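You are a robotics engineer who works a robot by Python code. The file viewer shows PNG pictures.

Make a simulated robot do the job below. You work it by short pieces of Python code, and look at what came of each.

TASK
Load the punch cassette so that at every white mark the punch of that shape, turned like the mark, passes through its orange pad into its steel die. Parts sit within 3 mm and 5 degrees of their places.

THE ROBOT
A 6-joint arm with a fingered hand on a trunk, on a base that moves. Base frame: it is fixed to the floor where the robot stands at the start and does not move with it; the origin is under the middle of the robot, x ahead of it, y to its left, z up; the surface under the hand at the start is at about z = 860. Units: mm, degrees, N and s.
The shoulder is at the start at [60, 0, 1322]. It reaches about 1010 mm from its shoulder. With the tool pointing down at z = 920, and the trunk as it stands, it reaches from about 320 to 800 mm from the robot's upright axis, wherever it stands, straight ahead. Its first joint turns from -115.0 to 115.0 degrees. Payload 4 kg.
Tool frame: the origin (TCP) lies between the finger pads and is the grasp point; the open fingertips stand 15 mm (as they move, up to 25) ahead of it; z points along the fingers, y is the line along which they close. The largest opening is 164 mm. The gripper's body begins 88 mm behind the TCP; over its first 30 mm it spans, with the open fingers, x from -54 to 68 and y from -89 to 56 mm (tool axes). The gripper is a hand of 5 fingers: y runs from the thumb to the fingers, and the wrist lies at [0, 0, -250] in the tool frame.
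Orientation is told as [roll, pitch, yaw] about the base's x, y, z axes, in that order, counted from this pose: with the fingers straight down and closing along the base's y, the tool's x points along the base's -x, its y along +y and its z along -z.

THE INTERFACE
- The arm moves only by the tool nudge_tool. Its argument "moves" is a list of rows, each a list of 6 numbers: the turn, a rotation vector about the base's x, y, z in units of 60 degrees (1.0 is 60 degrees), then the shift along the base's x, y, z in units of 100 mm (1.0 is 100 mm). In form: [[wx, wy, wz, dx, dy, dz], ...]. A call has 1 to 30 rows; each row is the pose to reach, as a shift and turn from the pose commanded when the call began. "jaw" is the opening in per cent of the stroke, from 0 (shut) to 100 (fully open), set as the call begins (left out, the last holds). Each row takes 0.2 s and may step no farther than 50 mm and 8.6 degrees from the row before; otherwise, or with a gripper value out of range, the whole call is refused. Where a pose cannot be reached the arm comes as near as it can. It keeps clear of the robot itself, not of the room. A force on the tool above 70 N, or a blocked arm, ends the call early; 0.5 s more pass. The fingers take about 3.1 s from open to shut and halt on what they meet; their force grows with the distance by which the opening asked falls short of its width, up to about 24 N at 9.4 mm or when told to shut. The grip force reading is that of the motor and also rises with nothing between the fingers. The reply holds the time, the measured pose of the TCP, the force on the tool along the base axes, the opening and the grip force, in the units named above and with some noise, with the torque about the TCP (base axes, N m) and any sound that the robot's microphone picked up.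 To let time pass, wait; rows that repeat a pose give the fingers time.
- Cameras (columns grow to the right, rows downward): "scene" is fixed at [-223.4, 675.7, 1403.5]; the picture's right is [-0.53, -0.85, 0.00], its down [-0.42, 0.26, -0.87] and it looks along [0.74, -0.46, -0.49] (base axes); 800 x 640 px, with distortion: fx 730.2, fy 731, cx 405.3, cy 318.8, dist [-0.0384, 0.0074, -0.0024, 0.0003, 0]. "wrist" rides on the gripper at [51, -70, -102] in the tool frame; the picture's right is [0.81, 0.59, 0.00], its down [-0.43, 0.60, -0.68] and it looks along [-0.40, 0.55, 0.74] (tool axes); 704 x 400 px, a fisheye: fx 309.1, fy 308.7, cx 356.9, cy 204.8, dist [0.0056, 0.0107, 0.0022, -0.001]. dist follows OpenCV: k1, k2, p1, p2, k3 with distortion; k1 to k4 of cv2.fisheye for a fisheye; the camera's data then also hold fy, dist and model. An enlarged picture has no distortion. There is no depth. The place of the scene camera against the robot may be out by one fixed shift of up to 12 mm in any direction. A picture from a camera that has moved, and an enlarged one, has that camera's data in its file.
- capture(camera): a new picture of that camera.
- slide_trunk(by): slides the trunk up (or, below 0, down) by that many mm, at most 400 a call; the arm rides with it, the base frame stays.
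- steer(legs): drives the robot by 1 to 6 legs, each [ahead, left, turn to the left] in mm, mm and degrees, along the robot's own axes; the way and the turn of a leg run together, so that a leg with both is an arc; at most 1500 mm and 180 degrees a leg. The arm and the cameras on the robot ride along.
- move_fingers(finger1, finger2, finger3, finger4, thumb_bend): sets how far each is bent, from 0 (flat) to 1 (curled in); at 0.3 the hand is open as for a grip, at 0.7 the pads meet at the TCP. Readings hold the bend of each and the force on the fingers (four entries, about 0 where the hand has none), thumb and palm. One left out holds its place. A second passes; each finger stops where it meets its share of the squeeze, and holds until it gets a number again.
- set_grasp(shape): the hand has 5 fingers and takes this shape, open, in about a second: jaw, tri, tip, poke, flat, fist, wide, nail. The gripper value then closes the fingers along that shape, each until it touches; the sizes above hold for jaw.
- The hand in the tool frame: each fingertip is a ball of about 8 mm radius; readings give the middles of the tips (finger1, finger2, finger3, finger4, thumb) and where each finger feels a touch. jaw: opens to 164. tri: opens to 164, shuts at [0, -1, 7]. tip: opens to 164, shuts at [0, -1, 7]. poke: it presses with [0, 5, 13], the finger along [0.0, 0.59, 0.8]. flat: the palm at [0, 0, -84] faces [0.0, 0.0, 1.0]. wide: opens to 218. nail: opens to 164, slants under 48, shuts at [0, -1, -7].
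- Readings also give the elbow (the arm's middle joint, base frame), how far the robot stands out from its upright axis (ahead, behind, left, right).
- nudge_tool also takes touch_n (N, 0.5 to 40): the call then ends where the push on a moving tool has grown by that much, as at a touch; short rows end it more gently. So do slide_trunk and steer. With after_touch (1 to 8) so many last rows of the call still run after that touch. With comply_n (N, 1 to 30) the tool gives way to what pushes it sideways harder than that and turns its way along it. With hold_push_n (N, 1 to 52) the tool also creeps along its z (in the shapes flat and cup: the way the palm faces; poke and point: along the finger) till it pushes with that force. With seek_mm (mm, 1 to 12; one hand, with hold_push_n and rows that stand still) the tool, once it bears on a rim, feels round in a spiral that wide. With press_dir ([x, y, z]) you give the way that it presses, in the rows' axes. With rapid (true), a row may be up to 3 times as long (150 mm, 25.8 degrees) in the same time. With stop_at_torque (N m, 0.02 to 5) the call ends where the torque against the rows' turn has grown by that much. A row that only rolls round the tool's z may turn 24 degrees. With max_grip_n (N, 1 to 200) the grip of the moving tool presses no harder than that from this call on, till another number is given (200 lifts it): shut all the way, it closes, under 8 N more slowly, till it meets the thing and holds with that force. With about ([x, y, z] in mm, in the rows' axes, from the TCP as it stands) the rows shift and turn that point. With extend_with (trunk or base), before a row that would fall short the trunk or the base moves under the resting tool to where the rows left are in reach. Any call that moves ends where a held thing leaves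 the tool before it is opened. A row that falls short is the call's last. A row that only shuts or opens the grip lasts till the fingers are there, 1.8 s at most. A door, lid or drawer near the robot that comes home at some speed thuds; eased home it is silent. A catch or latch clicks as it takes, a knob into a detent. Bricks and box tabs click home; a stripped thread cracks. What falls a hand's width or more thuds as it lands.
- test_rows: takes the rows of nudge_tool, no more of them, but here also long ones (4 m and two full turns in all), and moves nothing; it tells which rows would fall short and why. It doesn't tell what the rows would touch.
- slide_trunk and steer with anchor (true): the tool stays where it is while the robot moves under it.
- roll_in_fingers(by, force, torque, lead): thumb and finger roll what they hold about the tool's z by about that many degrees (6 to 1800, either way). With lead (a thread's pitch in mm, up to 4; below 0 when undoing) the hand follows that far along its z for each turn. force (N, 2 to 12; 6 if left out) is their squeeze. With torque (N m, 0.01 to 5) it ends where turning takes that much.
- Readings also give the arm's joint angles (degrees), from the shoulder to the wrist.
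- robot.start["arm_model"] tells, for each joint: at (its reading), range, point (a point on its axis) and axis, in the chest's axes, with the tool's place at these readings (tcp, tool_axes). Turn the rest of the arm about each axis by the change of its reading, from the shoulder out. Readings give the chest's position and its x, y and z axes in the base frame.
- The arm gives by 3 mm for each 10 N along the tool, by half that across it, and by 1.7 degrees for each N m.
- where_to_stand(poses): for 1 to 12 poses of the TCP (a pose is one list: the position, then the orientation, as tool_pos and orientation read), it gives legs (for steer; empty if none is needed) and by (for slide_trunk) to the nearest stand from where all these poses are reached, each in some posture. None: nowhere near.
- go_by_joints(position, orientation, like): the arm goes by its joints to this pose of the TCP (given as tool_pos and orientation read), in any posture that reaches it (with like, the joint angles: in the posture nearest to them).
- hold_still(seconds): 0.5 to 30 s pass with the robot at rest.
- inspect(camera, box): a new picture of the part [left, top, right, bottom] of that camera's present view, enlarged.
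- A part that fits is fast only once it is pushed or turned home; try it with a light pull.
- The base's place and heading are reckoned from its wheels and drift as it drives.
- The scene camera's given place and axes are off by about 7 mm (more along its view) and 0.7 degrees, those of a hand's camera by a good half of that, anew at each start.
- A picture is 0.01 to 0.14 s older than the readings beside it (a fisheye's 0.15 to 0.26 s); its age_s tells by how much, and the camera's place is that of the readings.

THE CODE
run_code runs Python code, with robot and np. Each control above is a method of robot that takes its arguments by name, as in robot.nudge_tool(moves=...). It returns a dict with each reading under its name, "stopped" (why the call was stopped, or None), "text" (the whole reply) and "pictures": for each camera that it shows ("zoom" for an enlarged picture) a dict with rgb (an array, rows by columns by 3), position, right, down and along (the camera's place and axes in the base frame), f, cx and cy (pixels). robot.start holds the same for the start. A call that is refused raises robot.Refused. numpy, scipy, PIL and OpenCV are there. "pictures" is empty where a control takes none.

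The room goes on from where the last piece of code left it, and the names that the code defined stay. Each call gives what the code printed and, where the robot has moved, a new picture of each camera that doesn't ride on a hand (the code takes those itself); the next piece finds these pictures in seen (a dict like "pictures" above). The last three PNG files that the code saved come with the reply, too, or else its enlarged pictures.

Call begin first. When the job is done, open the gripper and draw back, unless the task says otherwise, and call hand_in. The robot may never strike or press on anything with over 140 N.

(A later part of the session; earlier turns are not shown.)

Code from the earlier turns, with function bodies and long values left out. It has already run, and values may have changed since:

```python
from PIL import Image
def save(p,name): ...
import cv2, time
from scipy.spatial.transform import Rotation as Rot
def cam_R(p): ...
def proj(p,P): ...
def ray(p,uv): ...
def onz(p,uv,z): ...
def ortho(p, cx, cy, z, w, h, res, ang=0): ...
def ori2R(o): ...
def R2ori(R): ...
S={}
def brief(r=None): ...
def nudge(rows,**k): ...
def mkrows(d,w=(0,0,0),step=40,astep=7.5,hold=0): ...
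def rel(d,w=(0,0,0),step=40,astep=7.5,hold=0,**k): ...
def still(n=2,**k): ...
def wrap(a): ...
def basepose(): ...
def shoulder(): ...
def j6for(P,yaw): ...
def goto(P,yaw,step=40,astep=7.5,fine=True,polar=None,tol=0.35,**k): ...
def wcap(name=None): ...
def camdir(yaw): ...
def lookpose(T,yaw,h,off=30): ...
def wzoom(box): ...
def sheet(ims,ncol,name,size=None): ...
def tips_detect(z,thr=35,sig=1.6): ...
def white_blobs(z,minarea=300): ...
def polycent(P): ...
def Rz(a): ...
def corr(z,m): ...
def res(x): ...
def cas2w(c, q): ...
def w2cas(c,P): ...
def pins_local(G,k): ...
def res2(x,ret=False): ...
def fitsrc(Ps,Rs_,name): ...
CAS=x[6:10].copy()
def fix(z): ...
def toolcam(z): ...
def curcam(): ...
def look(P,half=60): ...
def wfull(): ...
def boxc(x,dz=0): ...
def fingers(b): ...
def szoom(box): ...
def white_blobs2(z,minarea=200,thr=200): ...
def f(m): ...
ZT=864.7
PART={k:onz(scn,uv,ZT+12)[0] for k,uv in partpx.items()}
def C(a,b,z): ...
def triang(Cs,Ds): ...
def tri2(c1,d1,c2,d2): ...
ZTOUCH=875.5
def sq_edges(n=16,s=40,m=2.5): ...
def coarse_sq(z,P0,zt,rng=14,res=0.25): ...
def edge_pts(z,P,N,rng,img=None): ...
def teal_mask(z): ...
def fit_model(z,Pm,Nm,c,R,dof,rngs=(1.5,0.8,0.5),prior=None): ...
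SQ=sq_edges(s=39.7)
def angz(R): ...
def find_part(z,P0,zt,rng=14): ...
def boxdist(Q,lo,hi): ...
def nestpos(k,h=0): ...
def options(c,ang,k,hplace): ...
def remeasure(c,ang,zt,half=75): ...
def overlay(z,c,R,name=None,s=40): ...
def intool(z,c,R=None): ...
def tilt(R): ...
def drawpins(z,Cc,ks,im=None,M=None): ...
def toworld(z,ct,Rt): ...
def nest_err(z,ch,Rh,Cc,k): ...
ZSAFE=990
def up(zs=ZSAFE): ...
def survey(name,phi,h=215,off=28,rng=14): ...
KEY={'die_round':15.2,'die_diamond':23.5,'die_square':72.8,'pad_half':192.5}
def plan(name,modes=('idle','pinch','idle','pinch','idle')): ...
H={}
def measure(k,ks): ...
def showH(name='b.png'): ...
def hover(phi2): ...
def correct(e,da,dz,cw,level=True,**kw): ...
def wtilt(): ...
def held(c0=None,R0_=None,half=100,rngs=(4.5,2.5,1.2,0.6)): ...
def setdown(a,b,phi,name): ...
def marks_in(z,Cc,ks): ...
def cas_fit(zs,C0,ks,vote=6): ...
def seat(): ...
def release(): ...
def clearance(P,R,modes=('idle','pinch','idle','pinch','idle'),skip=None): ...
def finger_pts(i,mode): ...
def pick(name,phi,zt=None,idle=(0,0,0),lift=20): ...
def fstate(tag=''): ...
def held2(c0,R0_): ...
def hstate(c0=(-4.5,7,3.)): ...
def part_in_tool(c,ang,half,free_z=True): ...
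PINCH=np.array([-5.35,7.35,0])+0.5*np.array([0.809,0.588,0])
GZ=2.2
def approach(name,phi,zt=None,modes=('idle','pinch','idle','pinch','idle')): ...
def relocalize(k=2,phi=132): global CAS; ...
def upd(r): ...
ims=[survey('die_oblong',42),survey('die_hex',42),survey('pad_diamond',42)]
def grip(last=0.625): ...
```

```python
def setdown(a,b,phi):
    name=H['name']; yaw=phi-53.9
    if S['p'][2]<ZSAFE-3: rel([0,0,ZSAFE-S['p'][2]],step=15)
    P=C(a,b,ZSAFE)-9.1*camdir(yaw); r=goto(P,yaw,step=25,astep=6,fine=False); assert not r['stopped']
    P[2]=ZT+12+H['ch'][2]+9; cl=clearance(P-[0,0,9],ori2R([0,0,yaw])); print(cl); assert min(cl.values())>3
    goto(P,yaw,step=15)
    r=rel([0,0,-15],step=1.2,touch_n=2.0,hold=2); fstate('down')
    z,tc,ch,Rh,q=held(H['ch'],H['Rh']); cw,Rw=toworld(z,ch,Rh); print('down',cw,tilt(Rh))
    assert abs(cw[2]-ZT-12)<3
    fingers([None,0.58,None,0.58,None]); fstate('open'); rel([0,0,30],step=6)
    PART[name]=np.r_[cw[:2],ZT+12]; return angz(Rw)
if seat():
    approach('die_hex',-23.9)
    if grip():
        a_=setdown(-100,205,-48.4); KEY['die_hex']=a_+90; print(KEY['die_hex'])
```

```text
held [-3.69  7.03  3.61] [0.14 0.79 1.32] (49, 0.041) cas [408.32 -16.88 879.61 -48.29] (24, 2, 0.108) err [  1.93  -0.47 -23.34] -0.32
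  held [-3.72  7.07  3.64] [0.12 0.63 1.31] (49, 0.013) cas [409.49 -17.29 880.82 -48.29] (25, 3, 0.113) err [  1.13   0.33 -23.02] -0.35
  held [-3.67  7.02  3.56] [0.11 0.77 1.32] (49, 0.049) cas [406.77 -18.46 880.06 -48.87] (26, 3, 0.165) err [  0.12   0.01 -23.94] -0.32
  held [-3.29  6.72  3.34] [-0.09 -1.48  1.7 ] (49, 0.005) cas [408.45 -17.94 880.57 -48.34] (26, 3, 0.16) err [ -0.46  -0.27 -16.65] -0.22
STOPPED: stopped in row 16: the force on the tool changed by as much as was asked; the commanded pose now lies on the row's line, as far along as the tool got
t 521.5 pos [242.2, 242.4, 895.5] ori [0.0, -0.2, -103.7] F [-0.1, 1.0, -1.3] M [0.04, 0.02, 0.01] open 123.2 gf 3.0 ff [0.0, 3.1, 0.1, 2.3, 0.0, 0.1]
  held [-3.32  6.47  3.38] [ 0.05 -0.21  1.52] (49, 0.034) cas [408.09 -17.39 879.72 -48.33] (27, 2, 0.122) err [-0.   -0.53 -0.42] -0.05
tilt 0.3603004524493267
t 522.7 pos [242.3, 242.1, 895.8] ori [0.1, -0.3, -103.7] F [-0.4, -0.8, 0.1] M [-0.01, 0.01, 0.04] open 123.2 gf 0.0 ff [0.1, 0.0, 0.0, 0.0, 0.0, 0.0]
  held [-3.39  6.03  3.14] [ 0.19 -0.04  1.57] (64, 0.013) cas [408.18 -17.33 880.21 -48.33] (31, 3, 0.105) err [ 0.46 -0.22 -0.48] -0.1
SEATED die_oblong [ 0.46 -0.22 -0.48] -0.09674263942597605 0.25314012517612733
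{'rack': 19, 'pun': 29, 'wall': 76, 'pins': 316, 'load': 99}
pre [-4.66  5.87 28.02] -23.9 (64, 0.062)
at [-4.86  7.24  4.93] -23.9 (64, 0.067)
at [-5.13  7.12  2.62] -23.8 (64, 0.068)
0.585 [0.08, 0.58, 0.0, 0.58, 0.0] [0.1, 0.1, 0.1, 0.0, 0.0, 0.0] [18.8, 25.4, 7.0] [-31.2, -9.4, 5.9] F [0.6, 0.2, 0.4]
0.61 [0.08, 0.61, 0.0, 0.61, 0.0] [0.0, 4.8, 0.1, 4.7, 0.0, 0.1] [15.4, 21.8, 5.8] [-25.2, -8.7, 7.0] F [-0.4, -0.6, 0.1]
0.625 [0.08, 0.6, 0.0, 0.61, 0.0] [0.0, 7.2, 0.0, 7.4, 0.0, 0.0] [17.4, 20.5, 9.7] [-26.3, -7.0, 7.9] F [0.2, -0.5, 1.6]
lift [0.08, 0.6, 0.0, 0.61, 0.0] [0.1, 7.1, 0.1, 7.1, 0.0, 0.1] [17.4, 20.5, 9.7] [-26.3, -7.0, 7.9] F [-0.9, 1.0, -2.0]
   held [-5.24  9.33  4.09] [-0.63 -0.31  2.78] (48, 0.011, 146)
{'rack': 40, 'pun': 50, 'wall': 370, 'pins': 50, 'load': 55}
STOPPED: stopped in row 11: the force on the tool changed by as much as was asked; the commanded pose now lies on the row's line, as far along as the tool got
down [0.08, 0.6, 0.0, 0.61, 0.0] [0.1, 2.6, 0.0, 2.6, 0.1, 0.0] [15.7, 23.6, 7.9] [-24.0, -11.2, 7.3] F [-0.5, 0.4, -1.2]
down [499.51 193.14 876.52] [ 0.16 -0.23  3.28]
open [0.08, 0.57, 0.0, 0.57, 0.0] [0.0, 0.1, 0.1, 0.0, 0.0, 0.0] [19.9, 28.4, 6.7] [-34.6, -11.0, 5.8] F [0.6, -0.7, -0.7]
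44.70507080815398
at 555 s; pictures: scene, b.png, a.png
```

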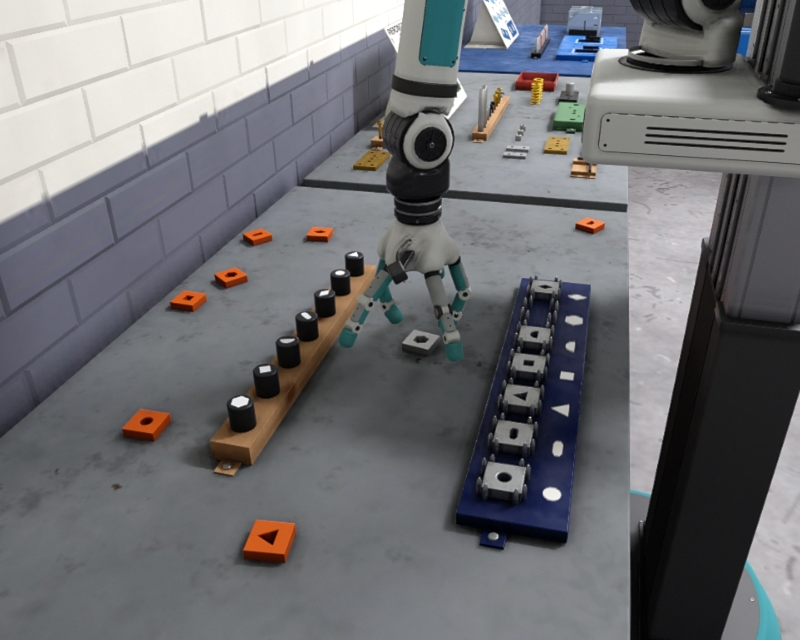

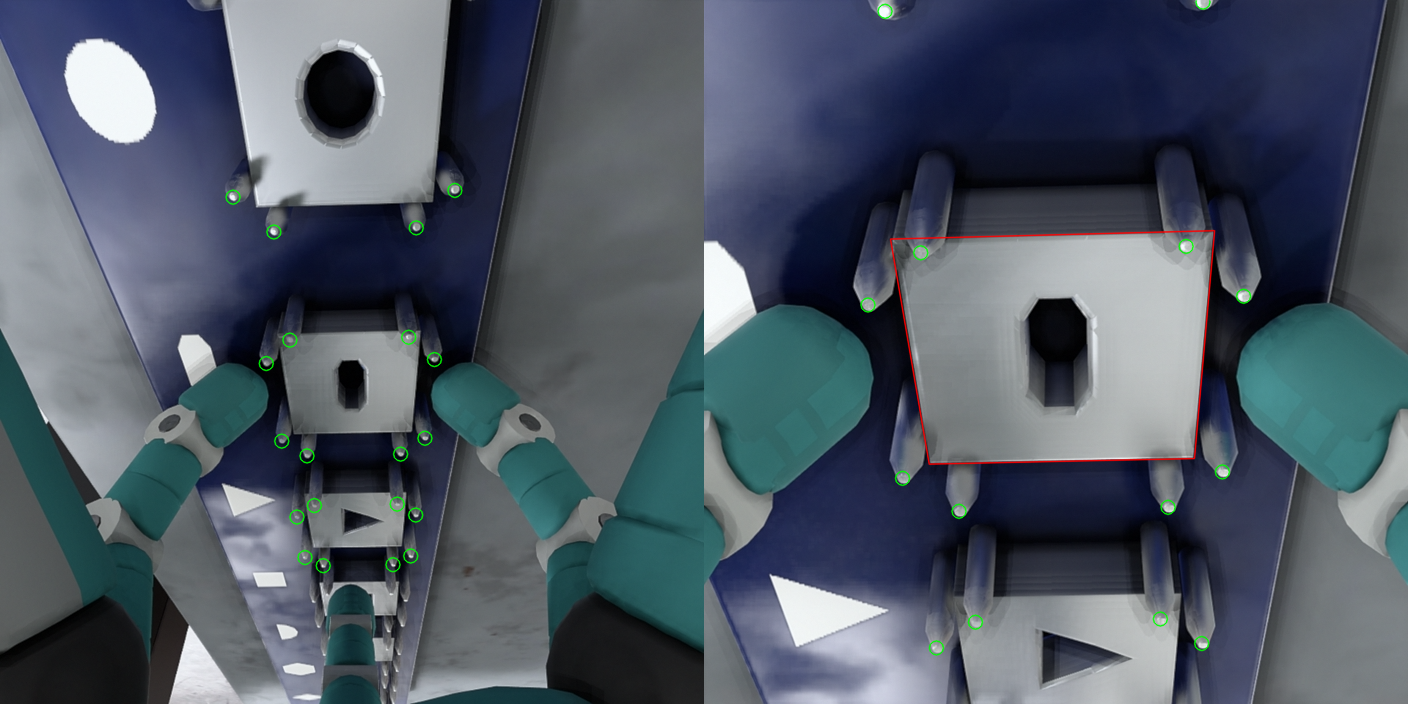

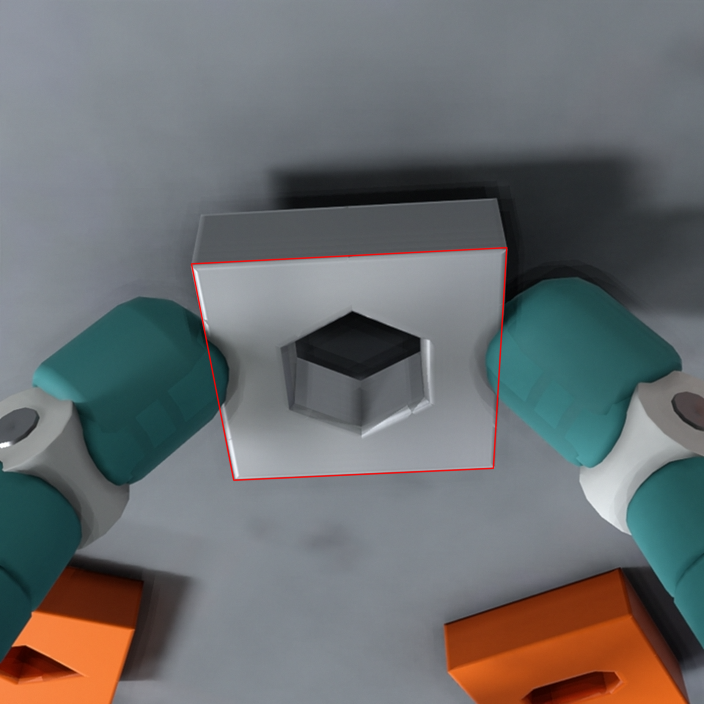

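```python
approach('pad_diamond',-42.7)
if grip():
    a_=setdown(-260,205,-48.4); KEY['pad_diamond']=a_+90; print(KEY['pad_diamond'])
```

```text
{'rack': 55, 'pun': 80, 'wall': 100, 'pins': 323, 'load': 99}
pre [-8.34  9.1  26.79] -42.6 (44, 0.01)
at [-4.66  6.82  2.92] -42.8 (41, 0.016)
0.585 [0.08, 0.58, 0.0, 0.58, 0.0] [0.0, 0.0, 0.0, 0.0, 0.0, 0.0] [19.1, 26.7, 6.2] [-31.0, -9.7, 5.9] F [0.4, 0.4, -0.3]
0.61 [0.08, 0.61, 0.0, 0.61, 0.0] [0.0, 4.9, 0.0, 4.8, 0.1, 0.0] [17.6, 19.7, 6.2] [-25.8, -9.0, 6.9] F [0.6, -0.1, -0.5]
0.625 [0.08, 0.6, 0.0, 0.6, 0.0] [0.0, 1.8, 0.0, 1.7, 0.1, 0.0] [17.0, 22.0, 7.9] [-26.0, -9.2, 7.8] F [0.3, 0.9, 0.8]
lift [0.08, 0.6, 0.0, 0.6, 0.0] [0.1, 6.9, 0.1, 7.0, 0.0, 0.0] [15.6, 21.9, 9.7] [-24.7, -7.6, 7.9] F [0.2, 0.2, -0.1]
   held [-0.82  2.77  5.98] [-0.12  6.95 -0.21] (47, 0.051, 112)
at 570 s; pictures: scene, a.png
```

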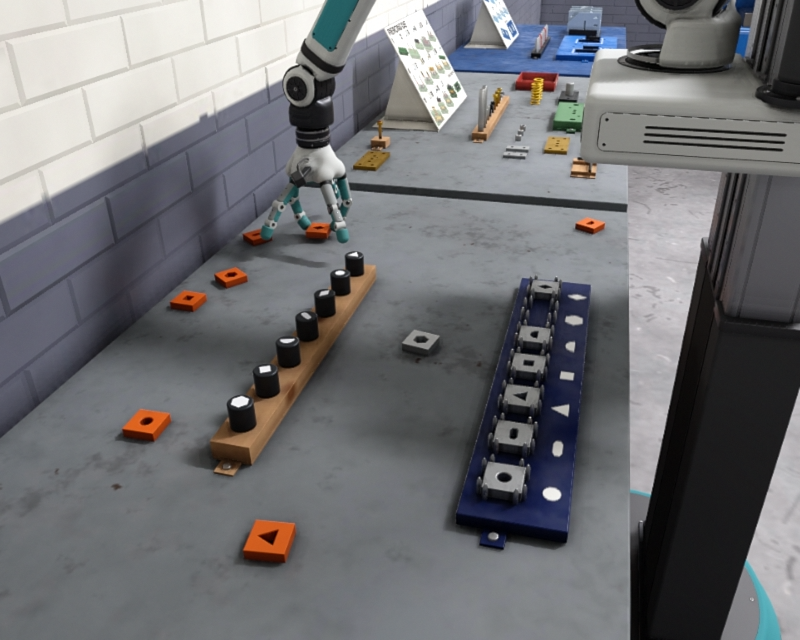

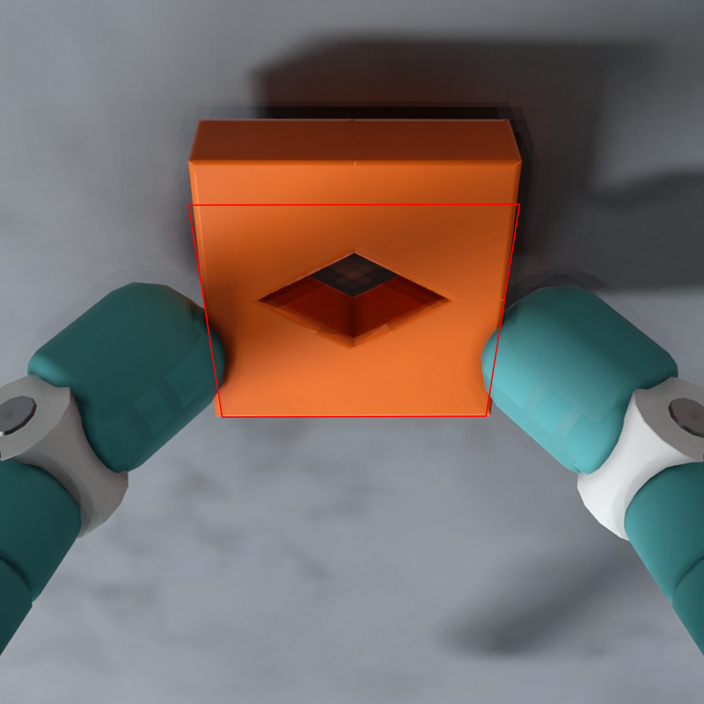

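```python
def box_model(z,c,R,n=16):
    P,N=SQ; Ps=[P]; Ns=[N]; v=R.T@(np.asarray(z['position'])-c); v=v/np.linalg.norm(v)
    for k in range(4):
        nk=N[k*16]
        if (np.asarray(z['position'])-c-R@(nk*20))@(R@nk)>25:
            Ps.append(P[k*16:(k+1)*16]+[0,0,-11.8]+0.1*nk); Ns.append(N[k*16:(k+1)*16])
    return np.vstack(Ps),np.vstack(Ns)
def orange_mask(z):
    im=np.asarray(z['rgb']).astype(np.float32)
    return (im[...,0]>im[...,2]*1.8+8)&(im[...,0]>im[...,1]*1.45)
def edge_score(z,c,R,img):
    P,N=SQ; uv,st=edge_pts(z,P@R.T+c,N@R.T,0.4,img); st=np.minimum(st,1.5).reshape(4,16)
    return st.mean(1)
def held2(c0,R0_,starts=((0,0),(4,0),(-4,0),(0,4),(0,-4),(0,-9),(0,9))):
    z=look(S['p']+S['R']@np.array([-4,7,4.]),100); tc=toolcam(z); best=None
    lat=np.array([0.809,0.588,0]); fw=np.array([-0.588,0.809,0])
    img=cv2.GaussianBlur(np.asarray(z['rgb']).astype(np.float32),(0,0),1.0)
    for d in starts:
        c,R,q=fit_model(tc,*SQ,np.array(c0)+d[0]*lat+d[1]*fw,R0_,[0,1,2,3,4,5],rngs=(4,2.2,1.2,0.6))
        es=edge_score(tc,c,R,img); s_=es.sum()+2*es.min()-0.03*np.abs(tilt(R)).max()
        if best is None or s_>best[0]+0.05: best=(s_,c,R,q+(es.round(1).tolist(),))
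    return z,tc,best[1],best[2],best[3]
ch,Rh=hstate((-3.7,6.1,5)); overlay(H['tc'],ch,Rh,'a.png')
```

```text
held [ 2.03 -1.07  4.53] [-0.5  -3.19 -0.58] (50, 0.005, [1.5, 1.3, 1.5, 1.3])
at 570 s; pictures: a.png
```

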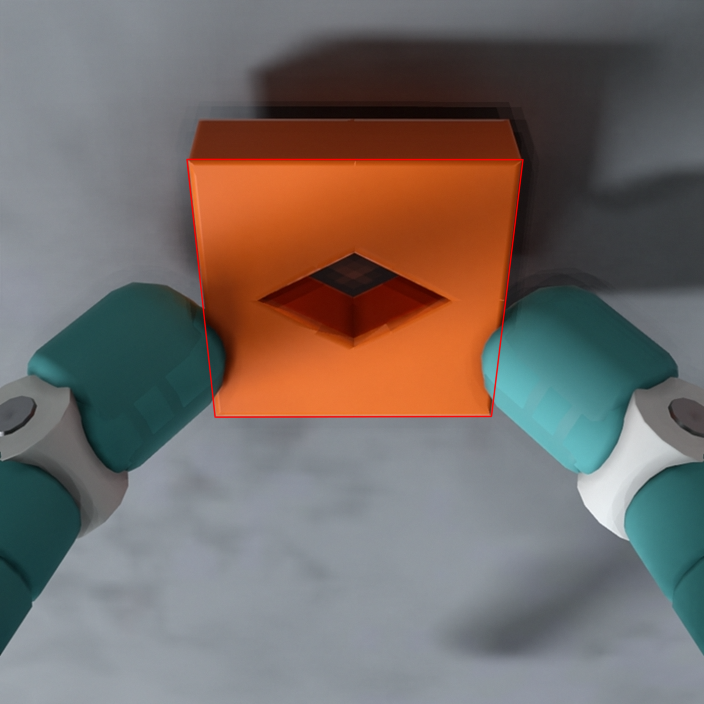

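```python
def locate(z,c,ang,freez=False,span=(0,4,-4,8,-8)):
    img=cv2.GaussianBlur(np.asarray(z['rgb']).astype(np.float32),(0,0),1.0)
    d=np.asarray(c)-z['position']; d[2]=0; d/=np.linalg.norm(d); best=None
    for s_ in span:
        c1,R,q=fit_model(z,*SQ,c+s_*d,Rz(ang),[0,1,5],rngs=(3.5,1.8,0.9))
        c1,R,q=fit_model(z,*SQ,c1,R,[0,1,2,5] if freez else [0,1,5],rngs=(1.2,0.7,0.5),prior=np.array([0,0,0.08,0,0,0]))
        es=edge_score(z,c1,R,img); sc_=es.sum()+2*es.min()-0.03*np.linalg.norm(c1-c)
        if best is None or sc_>best[0]+0.05: best=(sc_,c1,angz(R),q+(es.round(1).tolist(),))
        if s_==0 and es.min()>1.0 and q[0]>=60: break
    assert min(best[3][2])>0.45,best
    return best[1:]
def part_in_tool(c,ang,half,free_z=True):
    z=look(c,half); c,a,q=locate(z,c,ang,True); return z,c,a,q
def find_part(z,P0,zt,rng=14,ang=None):
    if ang is None:
        c,a,sc_=coarse_sq(z,P0,zt,rng)
    else: c,a=np.r_[P0[:2],zt],ang
    return locate(z,c,a)
def approach(name,phi,zt=None,modes=('idle','pinch','idle','pinch','idle')):
    zt=ZT+12 if zt is None else zt
    c=PART[name].copy(); c[2]=zt; ang=phi; yaw=phi-53.9
    up()
    for b in(0.53,0.565): fingers([None,b,None,b,None])
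    P=np.r_[c[:2],ZSAFE]-9.1*camdir(yaw); goto(P,yaw,fine=False)
    z=look(c,70); c,a,q=find_part(z,c,zt,ang=phi); ang=phi+((a-phi+45)%90-45); yaw=ang-53.9; print('found',c-PART[name],q)
    assert abs(ang-phi)<6 and q[0]>50,(c,a,q)
    P=np.r_[c[:2],zt+26]-9.1*camdir(yaw)
    cl=clearance(P-[0,0,25],ori2R([0,0,yaw]),modes); print(cl); assert min(cl.values())>3
    r=goto(P,yaw,step=20,fine=False)
    assert not r['stopped']
    z,c,ang,q=part_in_tool(c,ang,80); ct=intool(z,c); print('pre',ct,round(ang,1),q)
    assert abs(ct[2]-26)<7 and np.linalg.norm(ct[:2]-PINCH[:2])<6
    e=S['R']@np.r_[(ct-PINCH)[:2],0]; w=np.degrees(Rot.from_matrix(ori2R([0,0,ang-53.9])@S['R'].T).as_rotvec())
    rel([e[0],e[1],-(ct[2]-14)],w,step=8)
    r=rel([0,0,-10],step=3,touch_n=3)
    for it in range(5):
        z,c,ang,q=part_in_tool(np.r_[c[:2],zt],ang,100); ct=intool(z,c); print('at',ct,round(ang,1),q)
        if it==4 or not(np.linalg.norm(ct[:2]-PINCH[:2])>1.1 or abs(ct[2]-GZ)>0.8): break
        e=0.7*S['R']@np.r_[(ct-PINCH)[:2],0]; rel([e[0],e[1],-0.7*(ct[2]-GZ)],step=2,touch_n=3)
    H['name']=name; PART[name]=np.r_[c[:2],zt]
a_=setdown(-250,205,-48.4); KEY['pad_diamond']=a_+90; print(KEY['pad_diamond'])
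approach('pad_hex',95.8); print(grip())
```

```text
{'rack': 40, 'pun': 49, 'wall': 370, 'pins': 50, 'load': 55}
STOPPED: stopped in row 11: the force on the tool changed by as much as was asked; the commanded pose now lies on the row's line, as far along as the tool got
down [0.08, 0.6, 0.0, 0.61, 0.0] [0.0, 7.0, 0.1, 7.3, 0.1, 0.1] [15.9, 21.7, 7.8] [-24.7, -7.6, 7.9] F [-0.1, 0.3, 0.5]
down [389.57 314.21 875.96] [ 0.01 -0.6  -0.34]
open [0.08, 0.57, 0.0, 0.57, 0.0] [0.0, 0.1, 0.1, 0.0, 0.0, 0.1] [19.8, 27.9, 6.8] [-33.1, -10.7, 6.4] F [-0.4, 0.6, -0.3]
41.36343208509159
found [ 4.02 -4.17  0.  ] (64, 0.065, [1.5, 1.5, 1.5, 1.5])
{'rack': 60, 'pun': 72, 'wall': 22, 'pins': 358, 'load': 99}
pre [-2.65  9.32 28.74] 95.8 (64, 0.058, [1.5, 1.5, 1.5, 1.5])
at [-5.07  7.64  5.06] 95.9 (64, 0.034, [1.5, 1.5, 1.5, 1.5])
at [-4.64  7.5   1.04] 95.9 (64, 0.012, [1.5, 1.5, 1.5, 1.5])
at [-5.32  8.12  0.79] 95.9 (64, 0.034, [1.5, 1.5, 1.5, 1.5])
at [-5.31  8.09  1.11] 95.9 (64, 0.01, [1.5, 1.5, 1.5, 1.5])
at [-5.3   7.48  2.68] 95.9 (64, 0.008, [1.5, 1.5, 1.5, 1.5])
0.585 [0.08, 0.58, 0.0, 0.58, 0.0] [0.1, 0.0, 0.1, 0.1, 0.0, 0.0] [19.8, 27.9, 6.0] [-30.4, -10.0, 6.8] F [0.2, -0.2, 0.8]
0.61 [0.08, 0.61, 0.0, 0.61, 0.0] [0.1, 4.4, 0.0, 4.6, 0.0, 0.0] [17.1, 20.7, 6.3] [-25.9, -9.2, 6.6] F [0.1, 0.4, 0.4]
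0.625 [0.08, 0.6, 0.0, 0.61, 0.0] [0.0, 6.9, 0.0, 7.4, 0.0, 0.0] [16.0, 21.7, 9.3] [-23.9, -9.2, 7.7] F [0.6, 0.2, 2.6]
lift [0.08, 0.6, 0.0, 0.61, 0.0] [0.0, 6.8, 0.0, 6.7, 0.0, 0.1] [17.6, 21.8, 9.0] [-24.0, -7.4, 7.9] F [-0.6, -0.1, 0.1]
   held [-3.64  7.42  4.  ] [ 0.23 -0.71 -0.57] (50, 0.007, [1.5, 1.4, 1.5, 1.4])
True
at 605 s; pictures: scene, a.png
```

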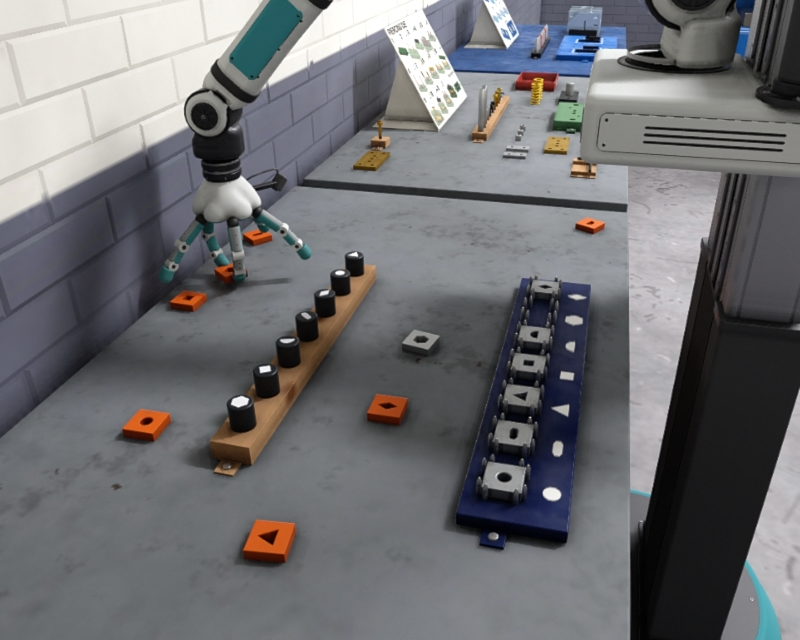

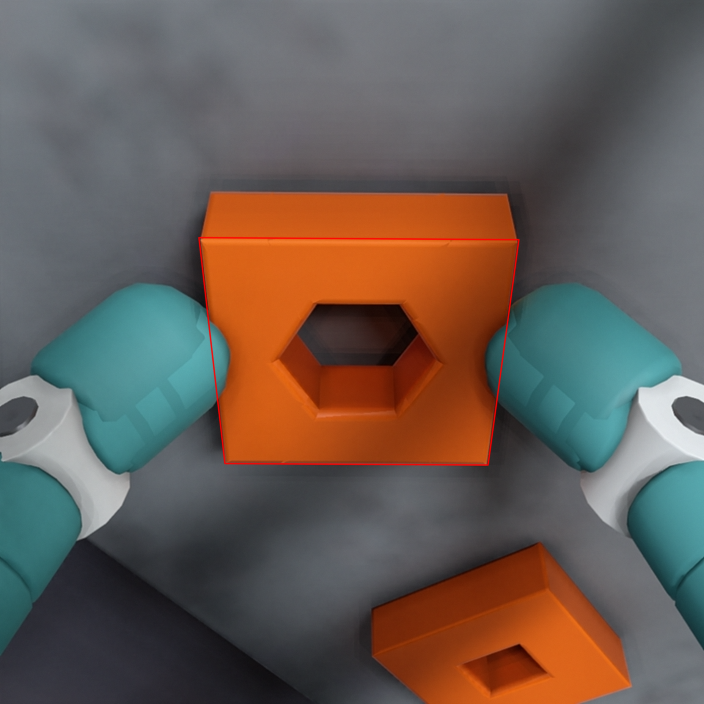

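```python
a_=setdown(260,230,41.6); KEY['pad_hex']=a_; print(a_)
up()
for i in range(3): fingers([None,0,None,0,None])
for i in range(3): fingers([None,None,0.47,None,None])
print(S['r']['bend'],S['r']['fingertips'])
def finger_over(name,phi=41.6):
    c=PART[name].copy(); yaw=phi-53.9; ft=np.array(S['r']['fingertips'][2]); R=ori2R([0,0,yaw])
    P=np.r_[(c-R@ft)[:2],ZSAFE]
    goto(P-np.r_[60*camdir(yaw)[:2],0],yaw,fine=False); goto(P,yaw,fine=False)
    z=look(c,70); c,a,q=find_part(z,c,ZT+12,ang=KEY[name]); print(c-PART[name],a,q,w2cas(CAS,c)); PART[name]=c; KEY[name]=a
    P=np.r_[(c-R@ft)[:2],ZTOUCH+12+14]
    print(clearance(P-[0,0,17],R,('idle','idle','near','idle','idle')))
    goto(P,yaw,step=15); brief()
    z=look(c,100); Image.fromarray(overlay(z,c,Rz(a))).save('a.png')
finger_over('pad_oblong')
zz=szoom([215,190,315,270]); save(zz,'z1.png')
```

```text
{'rack': 134, 'pun': 99, 'wall': 305, 'pins': 98, 'load': 99}
STOPPED: stopped in row 10: the force on the tool changed by as much as was asked; the commanded pose now lies on the row's line, as far along as the tool got
down [0.08, 0.6, 0.0, 0.61, 0.0] [0.0, 6.9, 0.1, 7.0, 0.0, 0.0] [17.6, 21.8, 9.0] [-24.0, -7.4, 7.9] F [0.4, -0.2, 0.8]
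down [750.97 -59.55 876.91] [ 0.24 -0.37 -0.76]
open [0.08, 0.57, 0.0, 0.57, 0.0] [0.0, 0.1, 0.0, 0.0, 0.1, 0.1] [21.4, 28.2, 7.1] [-33.1, -11.0, 7.4] F [-0.1, 0.8, -0.6]
40.96887300899431
[0.08, 0.08, 0.47, 0.08, 0.0] [[109.6, -35.8, -10.3], [67.9, 93.2, -9.6], [-33.6, 45.1, 7.3], [-109.7, -36.2, -9.4], [0.5, -118.9, -13.7]]
[3.83 3.27 0.  ] 5.219455289265588 (64, 0.11, [1.5, 1.5, 1.5, 1.5]) [194.88 595.09  -3.45]
{'rack': 70, 'pun': 93, 'wall': 35, 'pins': 359, 'load': 99}
t 632.4 pos [941.8, 194.3, 900.1] ori [0.2, 0.3, -12.7] F [-0.1, 0.6, 0.5] M [-0.01, -0.02, 0.02] open 123.1 gf 0.0 ff [0.0, 0.1, 0.1, 0.0, 0.1, 0.0]
at 632 s; pictures: scene, a.png, z1.png
```

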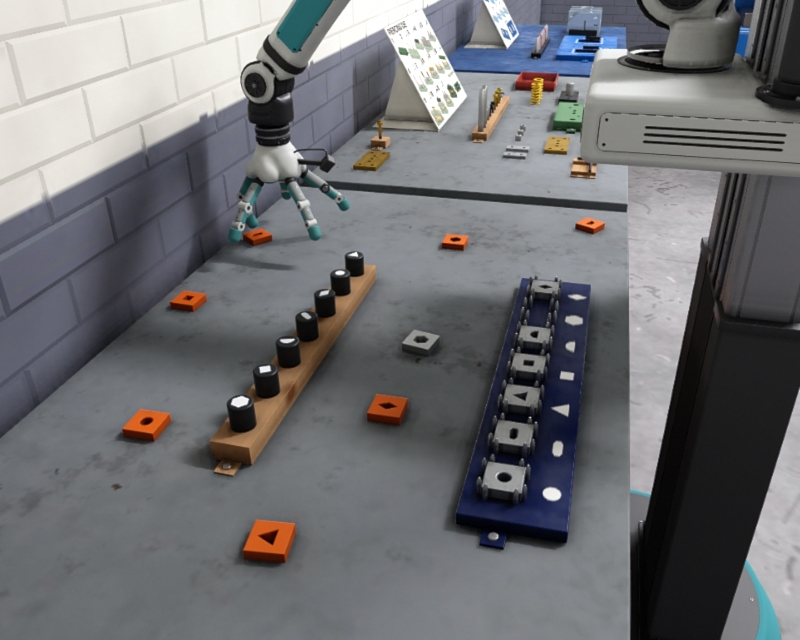

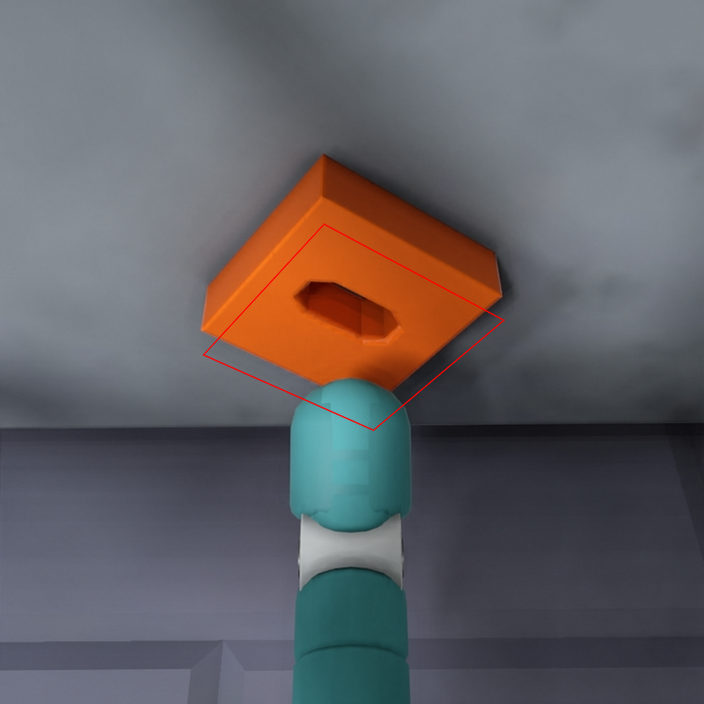

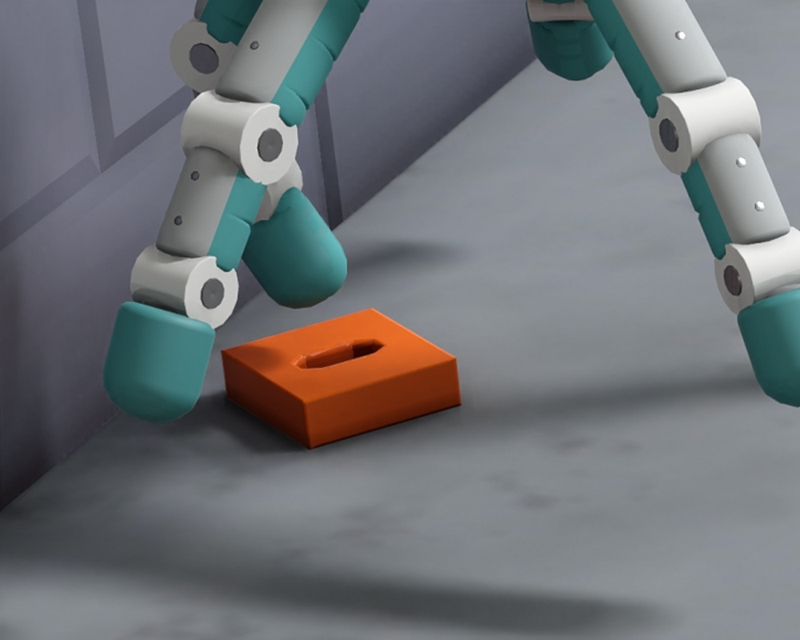

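```python
S['settled']=-1
def settle():
    if S['settled']!=S['r']['time']:
        upd(robot.hold_still(seconds=0.5)); S['settled']=S['r']['time']
def wzoom(box):
    settle()
    r=robot.inspect(camera='wrist',box=[int(round(b)) for b in box]); z=dict(r['pictures']['zoom'])
    z['tp']=S['p'].copy(); z['tR']=S['R'].copy(); z['rd']={k:v for k,v in S['r'].items() if k not in('pictures','text')}
    return z
def drag(name,dist):
    c=PART[name]; z=look(c,100); c,a,q=locate(z,c,KEY[name]); print(c-PART[name],q)
    ft=np.array(S['r']['fingertips'][2]); ct=intool(z,c); e=S['R']@np.r_[(ct-ft)[:2],0]; print('off',e)
    rel([e[0],e[1],-6],step=4)
    r=rel([0,0,-16],step=1,touch_n=1.5); brief(); print(r['fingertips'][2])
    r=rel([0,0,-0.7],hold=2); brief()
    d=-camdir(S['o'][2])*dist
    r=rel(d,step=3,touch_n=8); brief(); print(r['fingertips'][2])
    rel([0,0,18],step=4)
    cn=c+d; z=look(cn,110); cn,a,s_=coarse_sq(z,cn,ZT+12,14); cn,a,q=locate(z,cn,a); a=KEY[name]+(a-KEY[name]+45)%90-45
    print('now',w2cas(CAS,cn),a,q); PART[name]=cn; KEY[name]=a
    Image.fromarray(overlay(z,cn,Rz(a))).save('a.png')
drag('pad_oblong',70)
```

```text
[-3.14 -4.31  0.  ] (55, 0.009, [1.2, 1.3, 1.5, 1.5])
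off [-4.67 -4.53 -0.  ]
STOPPED: stopped in row 9: the force on the tool changed by as much as was asked; the commanded pose now lies on the row's line, as far along as the tool got
t 636.3 pos [936.6, 191.4, 888.7] ori [0.2, 0.3, -12.7] F [0.2, 0.0, 0.4] M [0.02, 0.02, 0.01] open 123.0 gf 0.1 ff [0.1, 0.1, 0.0, 0.1, 0.0, 0.0]
[-32.9, 45.5, 6.2]
t 637.0 pos [935.7, 190.5, 886.7] ori [0.2, 0.3, -12.7] F [-0.2, 0.3, 0.4] M [0.01, -0.01, 0.01] open 123.1 gf 0.1 ff [0.0, 0.0, 0.0, 0.1, 0.0, 0.1]
t 642.3 pos [884.0, 143.0, 887.7] ori [0.3, 0.2, -12.7] F [-0.6, -0.2, 1.8] M [0.09, -0.1, 0.01] open 123.1 gf 1.4 ff [0.0, 0.0, 2.3, 0.1, 0.0, 0.0]
[-32.4, 44.1, 5.5]
now [191.99 527.81  -3.45] -7.932944121388466 (51, 0.06, [1.1, 1.5, 1.5, 1.0])
at 644 s; pictures: scene, a.png
```

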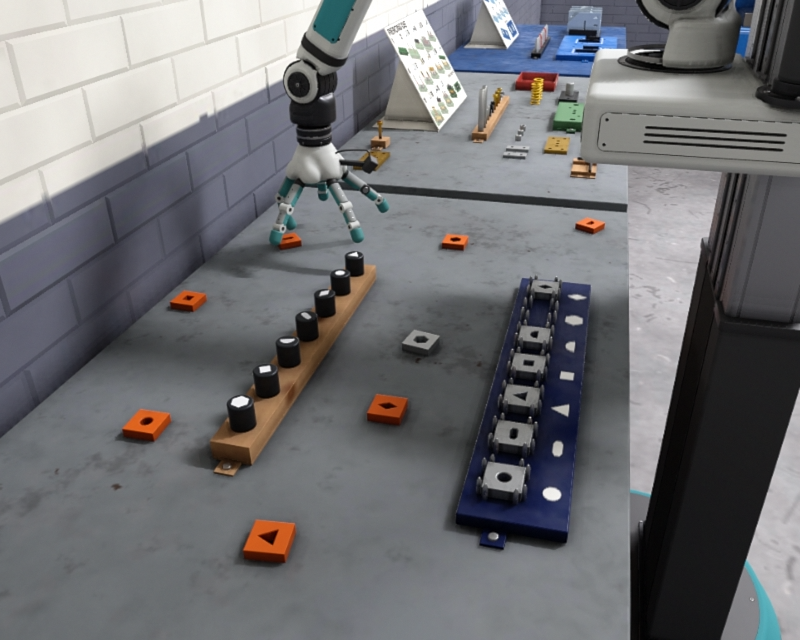

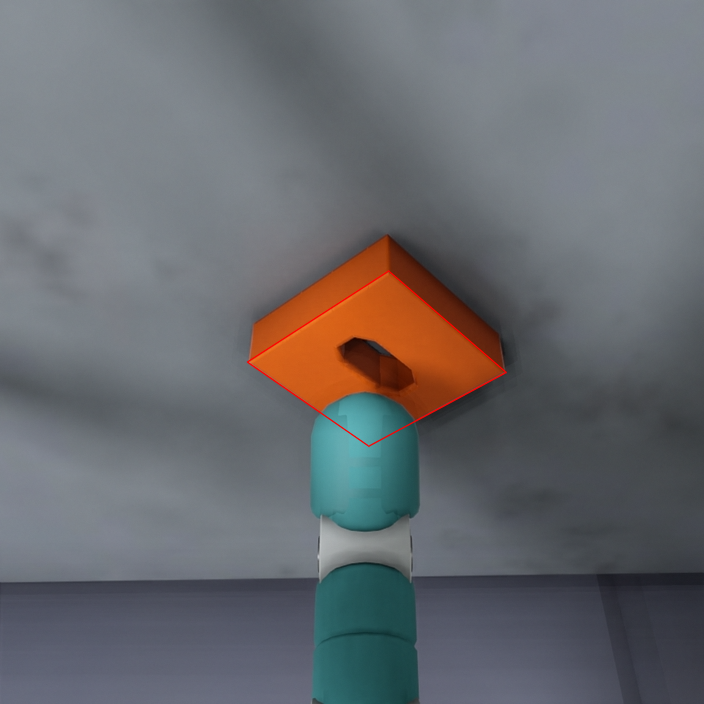

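```python
up()
goto(S['p']-np.r_[40*camdir(S['o'][2])[:2],0],S['o'][2],fine=False)
finger_over('pad_square')
cl=clearance(S['p']-45*camdir(S['o'][2])-[0,0,16],S['R'],('idle','idle','near','idle','idle')); print(cl)
assert min(cl.values())>4
drag('pad_square',45)
```

```text
[1.28 0.69 0.  ] 39.10461885678894 (64, 0.063, [1.5, 1.5, 1.5, 1.5]) [-64.95 587.27  -3.45]
{'rack': 53, 'pun': 64, 'wall': 42, 'pins': 350, 'load': 99}
t 653.5 pos [764.2, 381.8, 901.0] ori [0.0, 0.0, -12.2] F [-0.9, 0.7, -0.2] M [-0.01, 0.01, -0.01] open 123.1 gf 0.1 ff [0.0, 0.1, 0.0, 0.0, 0.0, 0.0]
{'rack': 9, 'pun': 20, 'wall': 88, 'pins': 304, 'load': 99}
[-1.88 -0.96  0.  ] (55, 0.058, [1.2, 1.5, 1.5, 1.5])
off [-1.96  0.07  0.  ]
STOPPED: stopped in row 16: the force on the tool changed by as much as was asked; the commanded pose now lies on the row's line, as far along as the tool got
t 658.7 pos [762.9, 383.5, 881.8] ori [0.1, -0.1, -12.2] F [0.1, -1.2, 0.8] M [0.03, -0.07, 0.0] open 123.1 gf 1.0 ff [0.0, 0.0, 2.4, 0.1, 0.0, 0.1]
[-31.3, 44.9, 7.1]
t 659.8 pos [762.9, 383.4, 881.4] ori [0.1, -0.1, -12.2] F [-0.3, 0.1, 1.8] M [0.07, -0.08, 0.0] open 123.1 gf 1.5 ff [0.0, 0.0, 2.1, 0.0, 0.0, 0.0]
t 663.3 pos [729.3, 352.4, 879.5] ori [0.0, -0.1, -12.2] F [-0.7, -0.1, 0.3] M [0.0, -0.03, -0.02] open 123.0 gf 0.2 ff [0.0, 0.0, 0.2, 0.0, 0.1, 0.1]
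[-33.2, 49.7, 5.2]
now [-62.12 533.47  -3.45] 40.840663363052116 (56, 0.061, [1.2, 1.5, 1.5, 1.5])
at 665 s; pictures: scene, a.png
```

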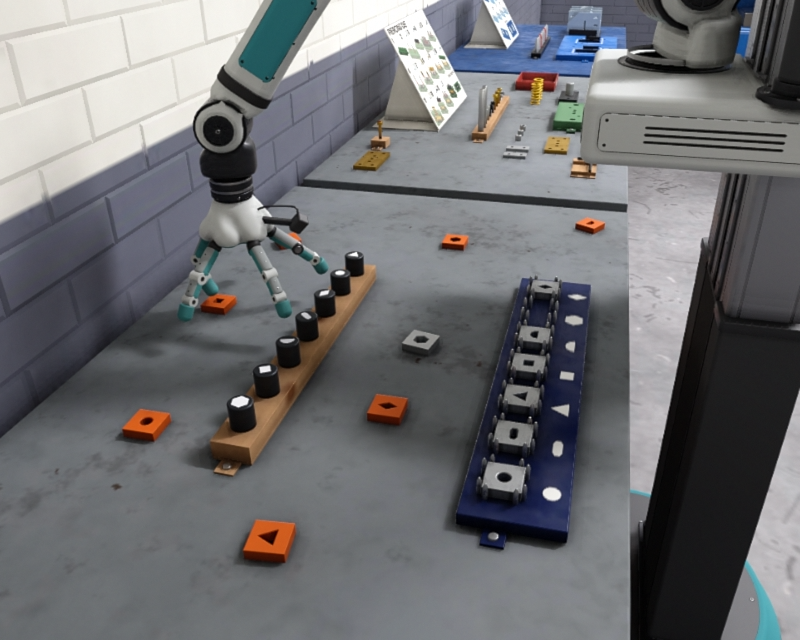

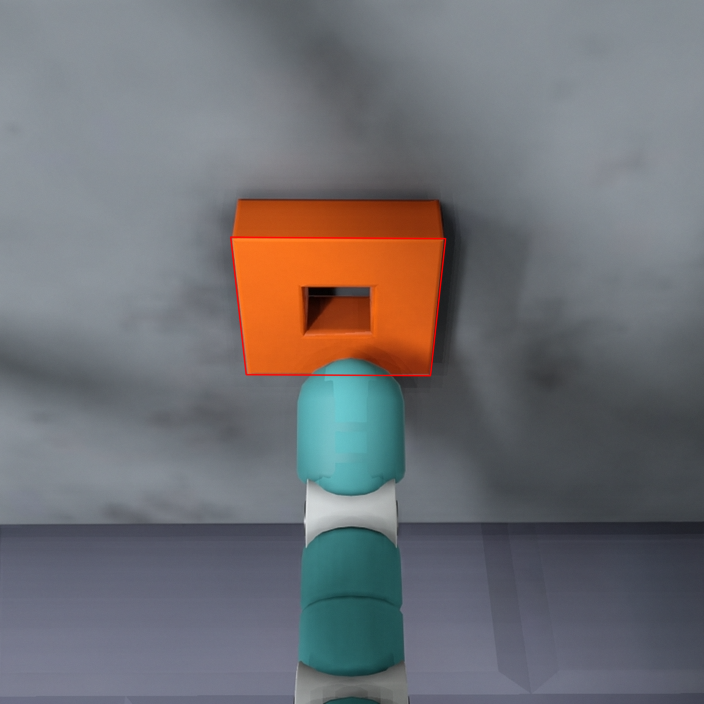

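```python
up(); goto(C(-62,430,ZSAFE),S['o'][2],fine=False)
for i in range(3): fingers([None,None,0,None,None])
for i in range(3): fingers([None,0.53,None,0.53,None])
print(S['r']['bend'])
plan('pad_square'); plan('pad_oblong')
approach('pad_square',KEY['pad_square']-90)
if grip(): hover(-48.4)
```

```text
[0.08, 0.53, 0.0, 0.53, 0.0]
pad_square reach 648.0 295.0
   (np.float64(40.8), np.float64(41.6), -20, 27, 2, 65, 'wall')
   (np.float64(40.8), np.float64(131.6), -20, -65, 2, 19, 'wall')
   (np.float64(40.8), np.float64(-138.4), -20, -156, 2, 65, 'wall')
   (np.float64(40.8), np.float64(-48.4), -20, 116, 2, 19, 'wall')
   (np.float64(130.8), np.float64(131.6), -111, -65, 43, 19, 'wall')
   (np.float64(130.8), np.float64(-138.4), -111, -156, 43, 65, 'wall')
   (np.float64(130.8), np.float64(-48.4), -111, 116, 43, 19, 'wall')
   (np.float64(130.8), np.float64(41.6), -111, 27, 43, 65, 'wall')
   (np.float64(-139.2), np.float64(-138.4), 160, -156, 5, 65, 'wall')
   (np.float64(-139.2), np.float64(-48.4), 160, 116, 5, 19, 'wall')
   (np.float64(-139.2), np.float64(41.6), 160, 27, 5, 65, 'wall')
   (np.float64(-139.2), np.float64(131.6), 160, -65, 5, 19, 'wall')
   (np.float64(-49.2), np.float64(-48.4), 71, 116, 40, 19, 'wall')
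   (np.float64(-49.2), np.float64(41.6), 71, 27, 40, 65, 'wall')
   (np.float64(-49.2), np.float64(131.6), 71, -65, 40, 19, 'wall')
   (np.float64(-49.2), np.float64(-138.4), 71, -156, 40, 65, 'wall')
pad_oblong reach 623.0 431.0
   (np.float64(-7.9), np.float64(41.6), 7, 36, 46, 65, 'wall')
   (np.float64(-7.9), np.float64(-138.4), 7, -146, 46, 65, 'wall')
   (np.float64(82.1), np.float64(131.6), -85, -55, 34, 19, 'wall')
   (np.float64(82.1), np.float64(-48.4), -85, 125, 34, 19, 'wall')
found [2.32 2.56 0.  ] (64, 0.064, [1.5, 1.5, 1.5, 1.5])
{'rack': 85, 'pun': 96, 'wall': 37, 'pins': 383, 'load': 99}
pre [-3.07  6.87 25.57] -49.2 (64, 0.052, [1.5, 1.5, 1.5, 1.5])
at [-5.24  7.2   5.11] -48.9 (64, 0.024, [1.5, 1.5, 1.5, 1.5])
at [-4.91  6.86  2.97] -49.1 (64, 0.021, [1.5, 1.5, 1.5, 1.5])
0.585 [0.08, 0.58, 0.0, 0.58, 0.0] [0.0, 0.0, 0.1, 0.0, 0.0, 0.0] [19.3, 26.4, 6.3] [-30.4, -9.8, 7.0] F [-0.2, 0.0, 0.0]
0.61 [0.08, 0.61, 0.0, 0.61, 0.0] [0.1, 4.7, 0.1, 4.7, 0.0, 0.1] [15.6, 22.0, 7.0] [-26.0, -9.0, 7.3] F [-0.4, 0.2, 0.5]
0.625 [0.09, 0.6, 0.0, 0.61, 0.0] [0.0, 2.5, 0.0, 2.4, 0.1, 0.1] [17.7, 21.5, 6.5] [-26.0, -9.0, 7.3] F [0.4, 0.2, 0.2]
lift [0.09, 0.61, 0.0, 0.6, 0.0] [0.0, 6.1, 0.0, 6.1, 0.0, 0.0] [14.7, 22.5, 7.0] [-25.1, -10.1, 7.6] F [0.9, 0.6, -0.5]
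   held [-4.58  6.44  3.65] [ 1.76  0.6  -2.55] (50, 0.004, [1.5, 1.3, 1.5, 1.2])
t 701.1 pos [342.1, 131.0, 923.4] ori [-0.1, 0.0, -99.8] F [0.1, 0.4, -1.1] M [-0.01, 0.0, -0.02] open 123.1 gf 6.0 ff [0.0, 6.1, 0.1, 5.8, 0.0, 0.1]
  held [-4.57  6.17  3.84] [ 2.91  0.8  -2.45] (49, 0.008) cas [409.12 -17.02 880.32 -48.35] (28, 1, 0.126) err [ -0.04   0.76 -27.58] -0.06
at 702 s; pictures: scene, a.png, b.png
```

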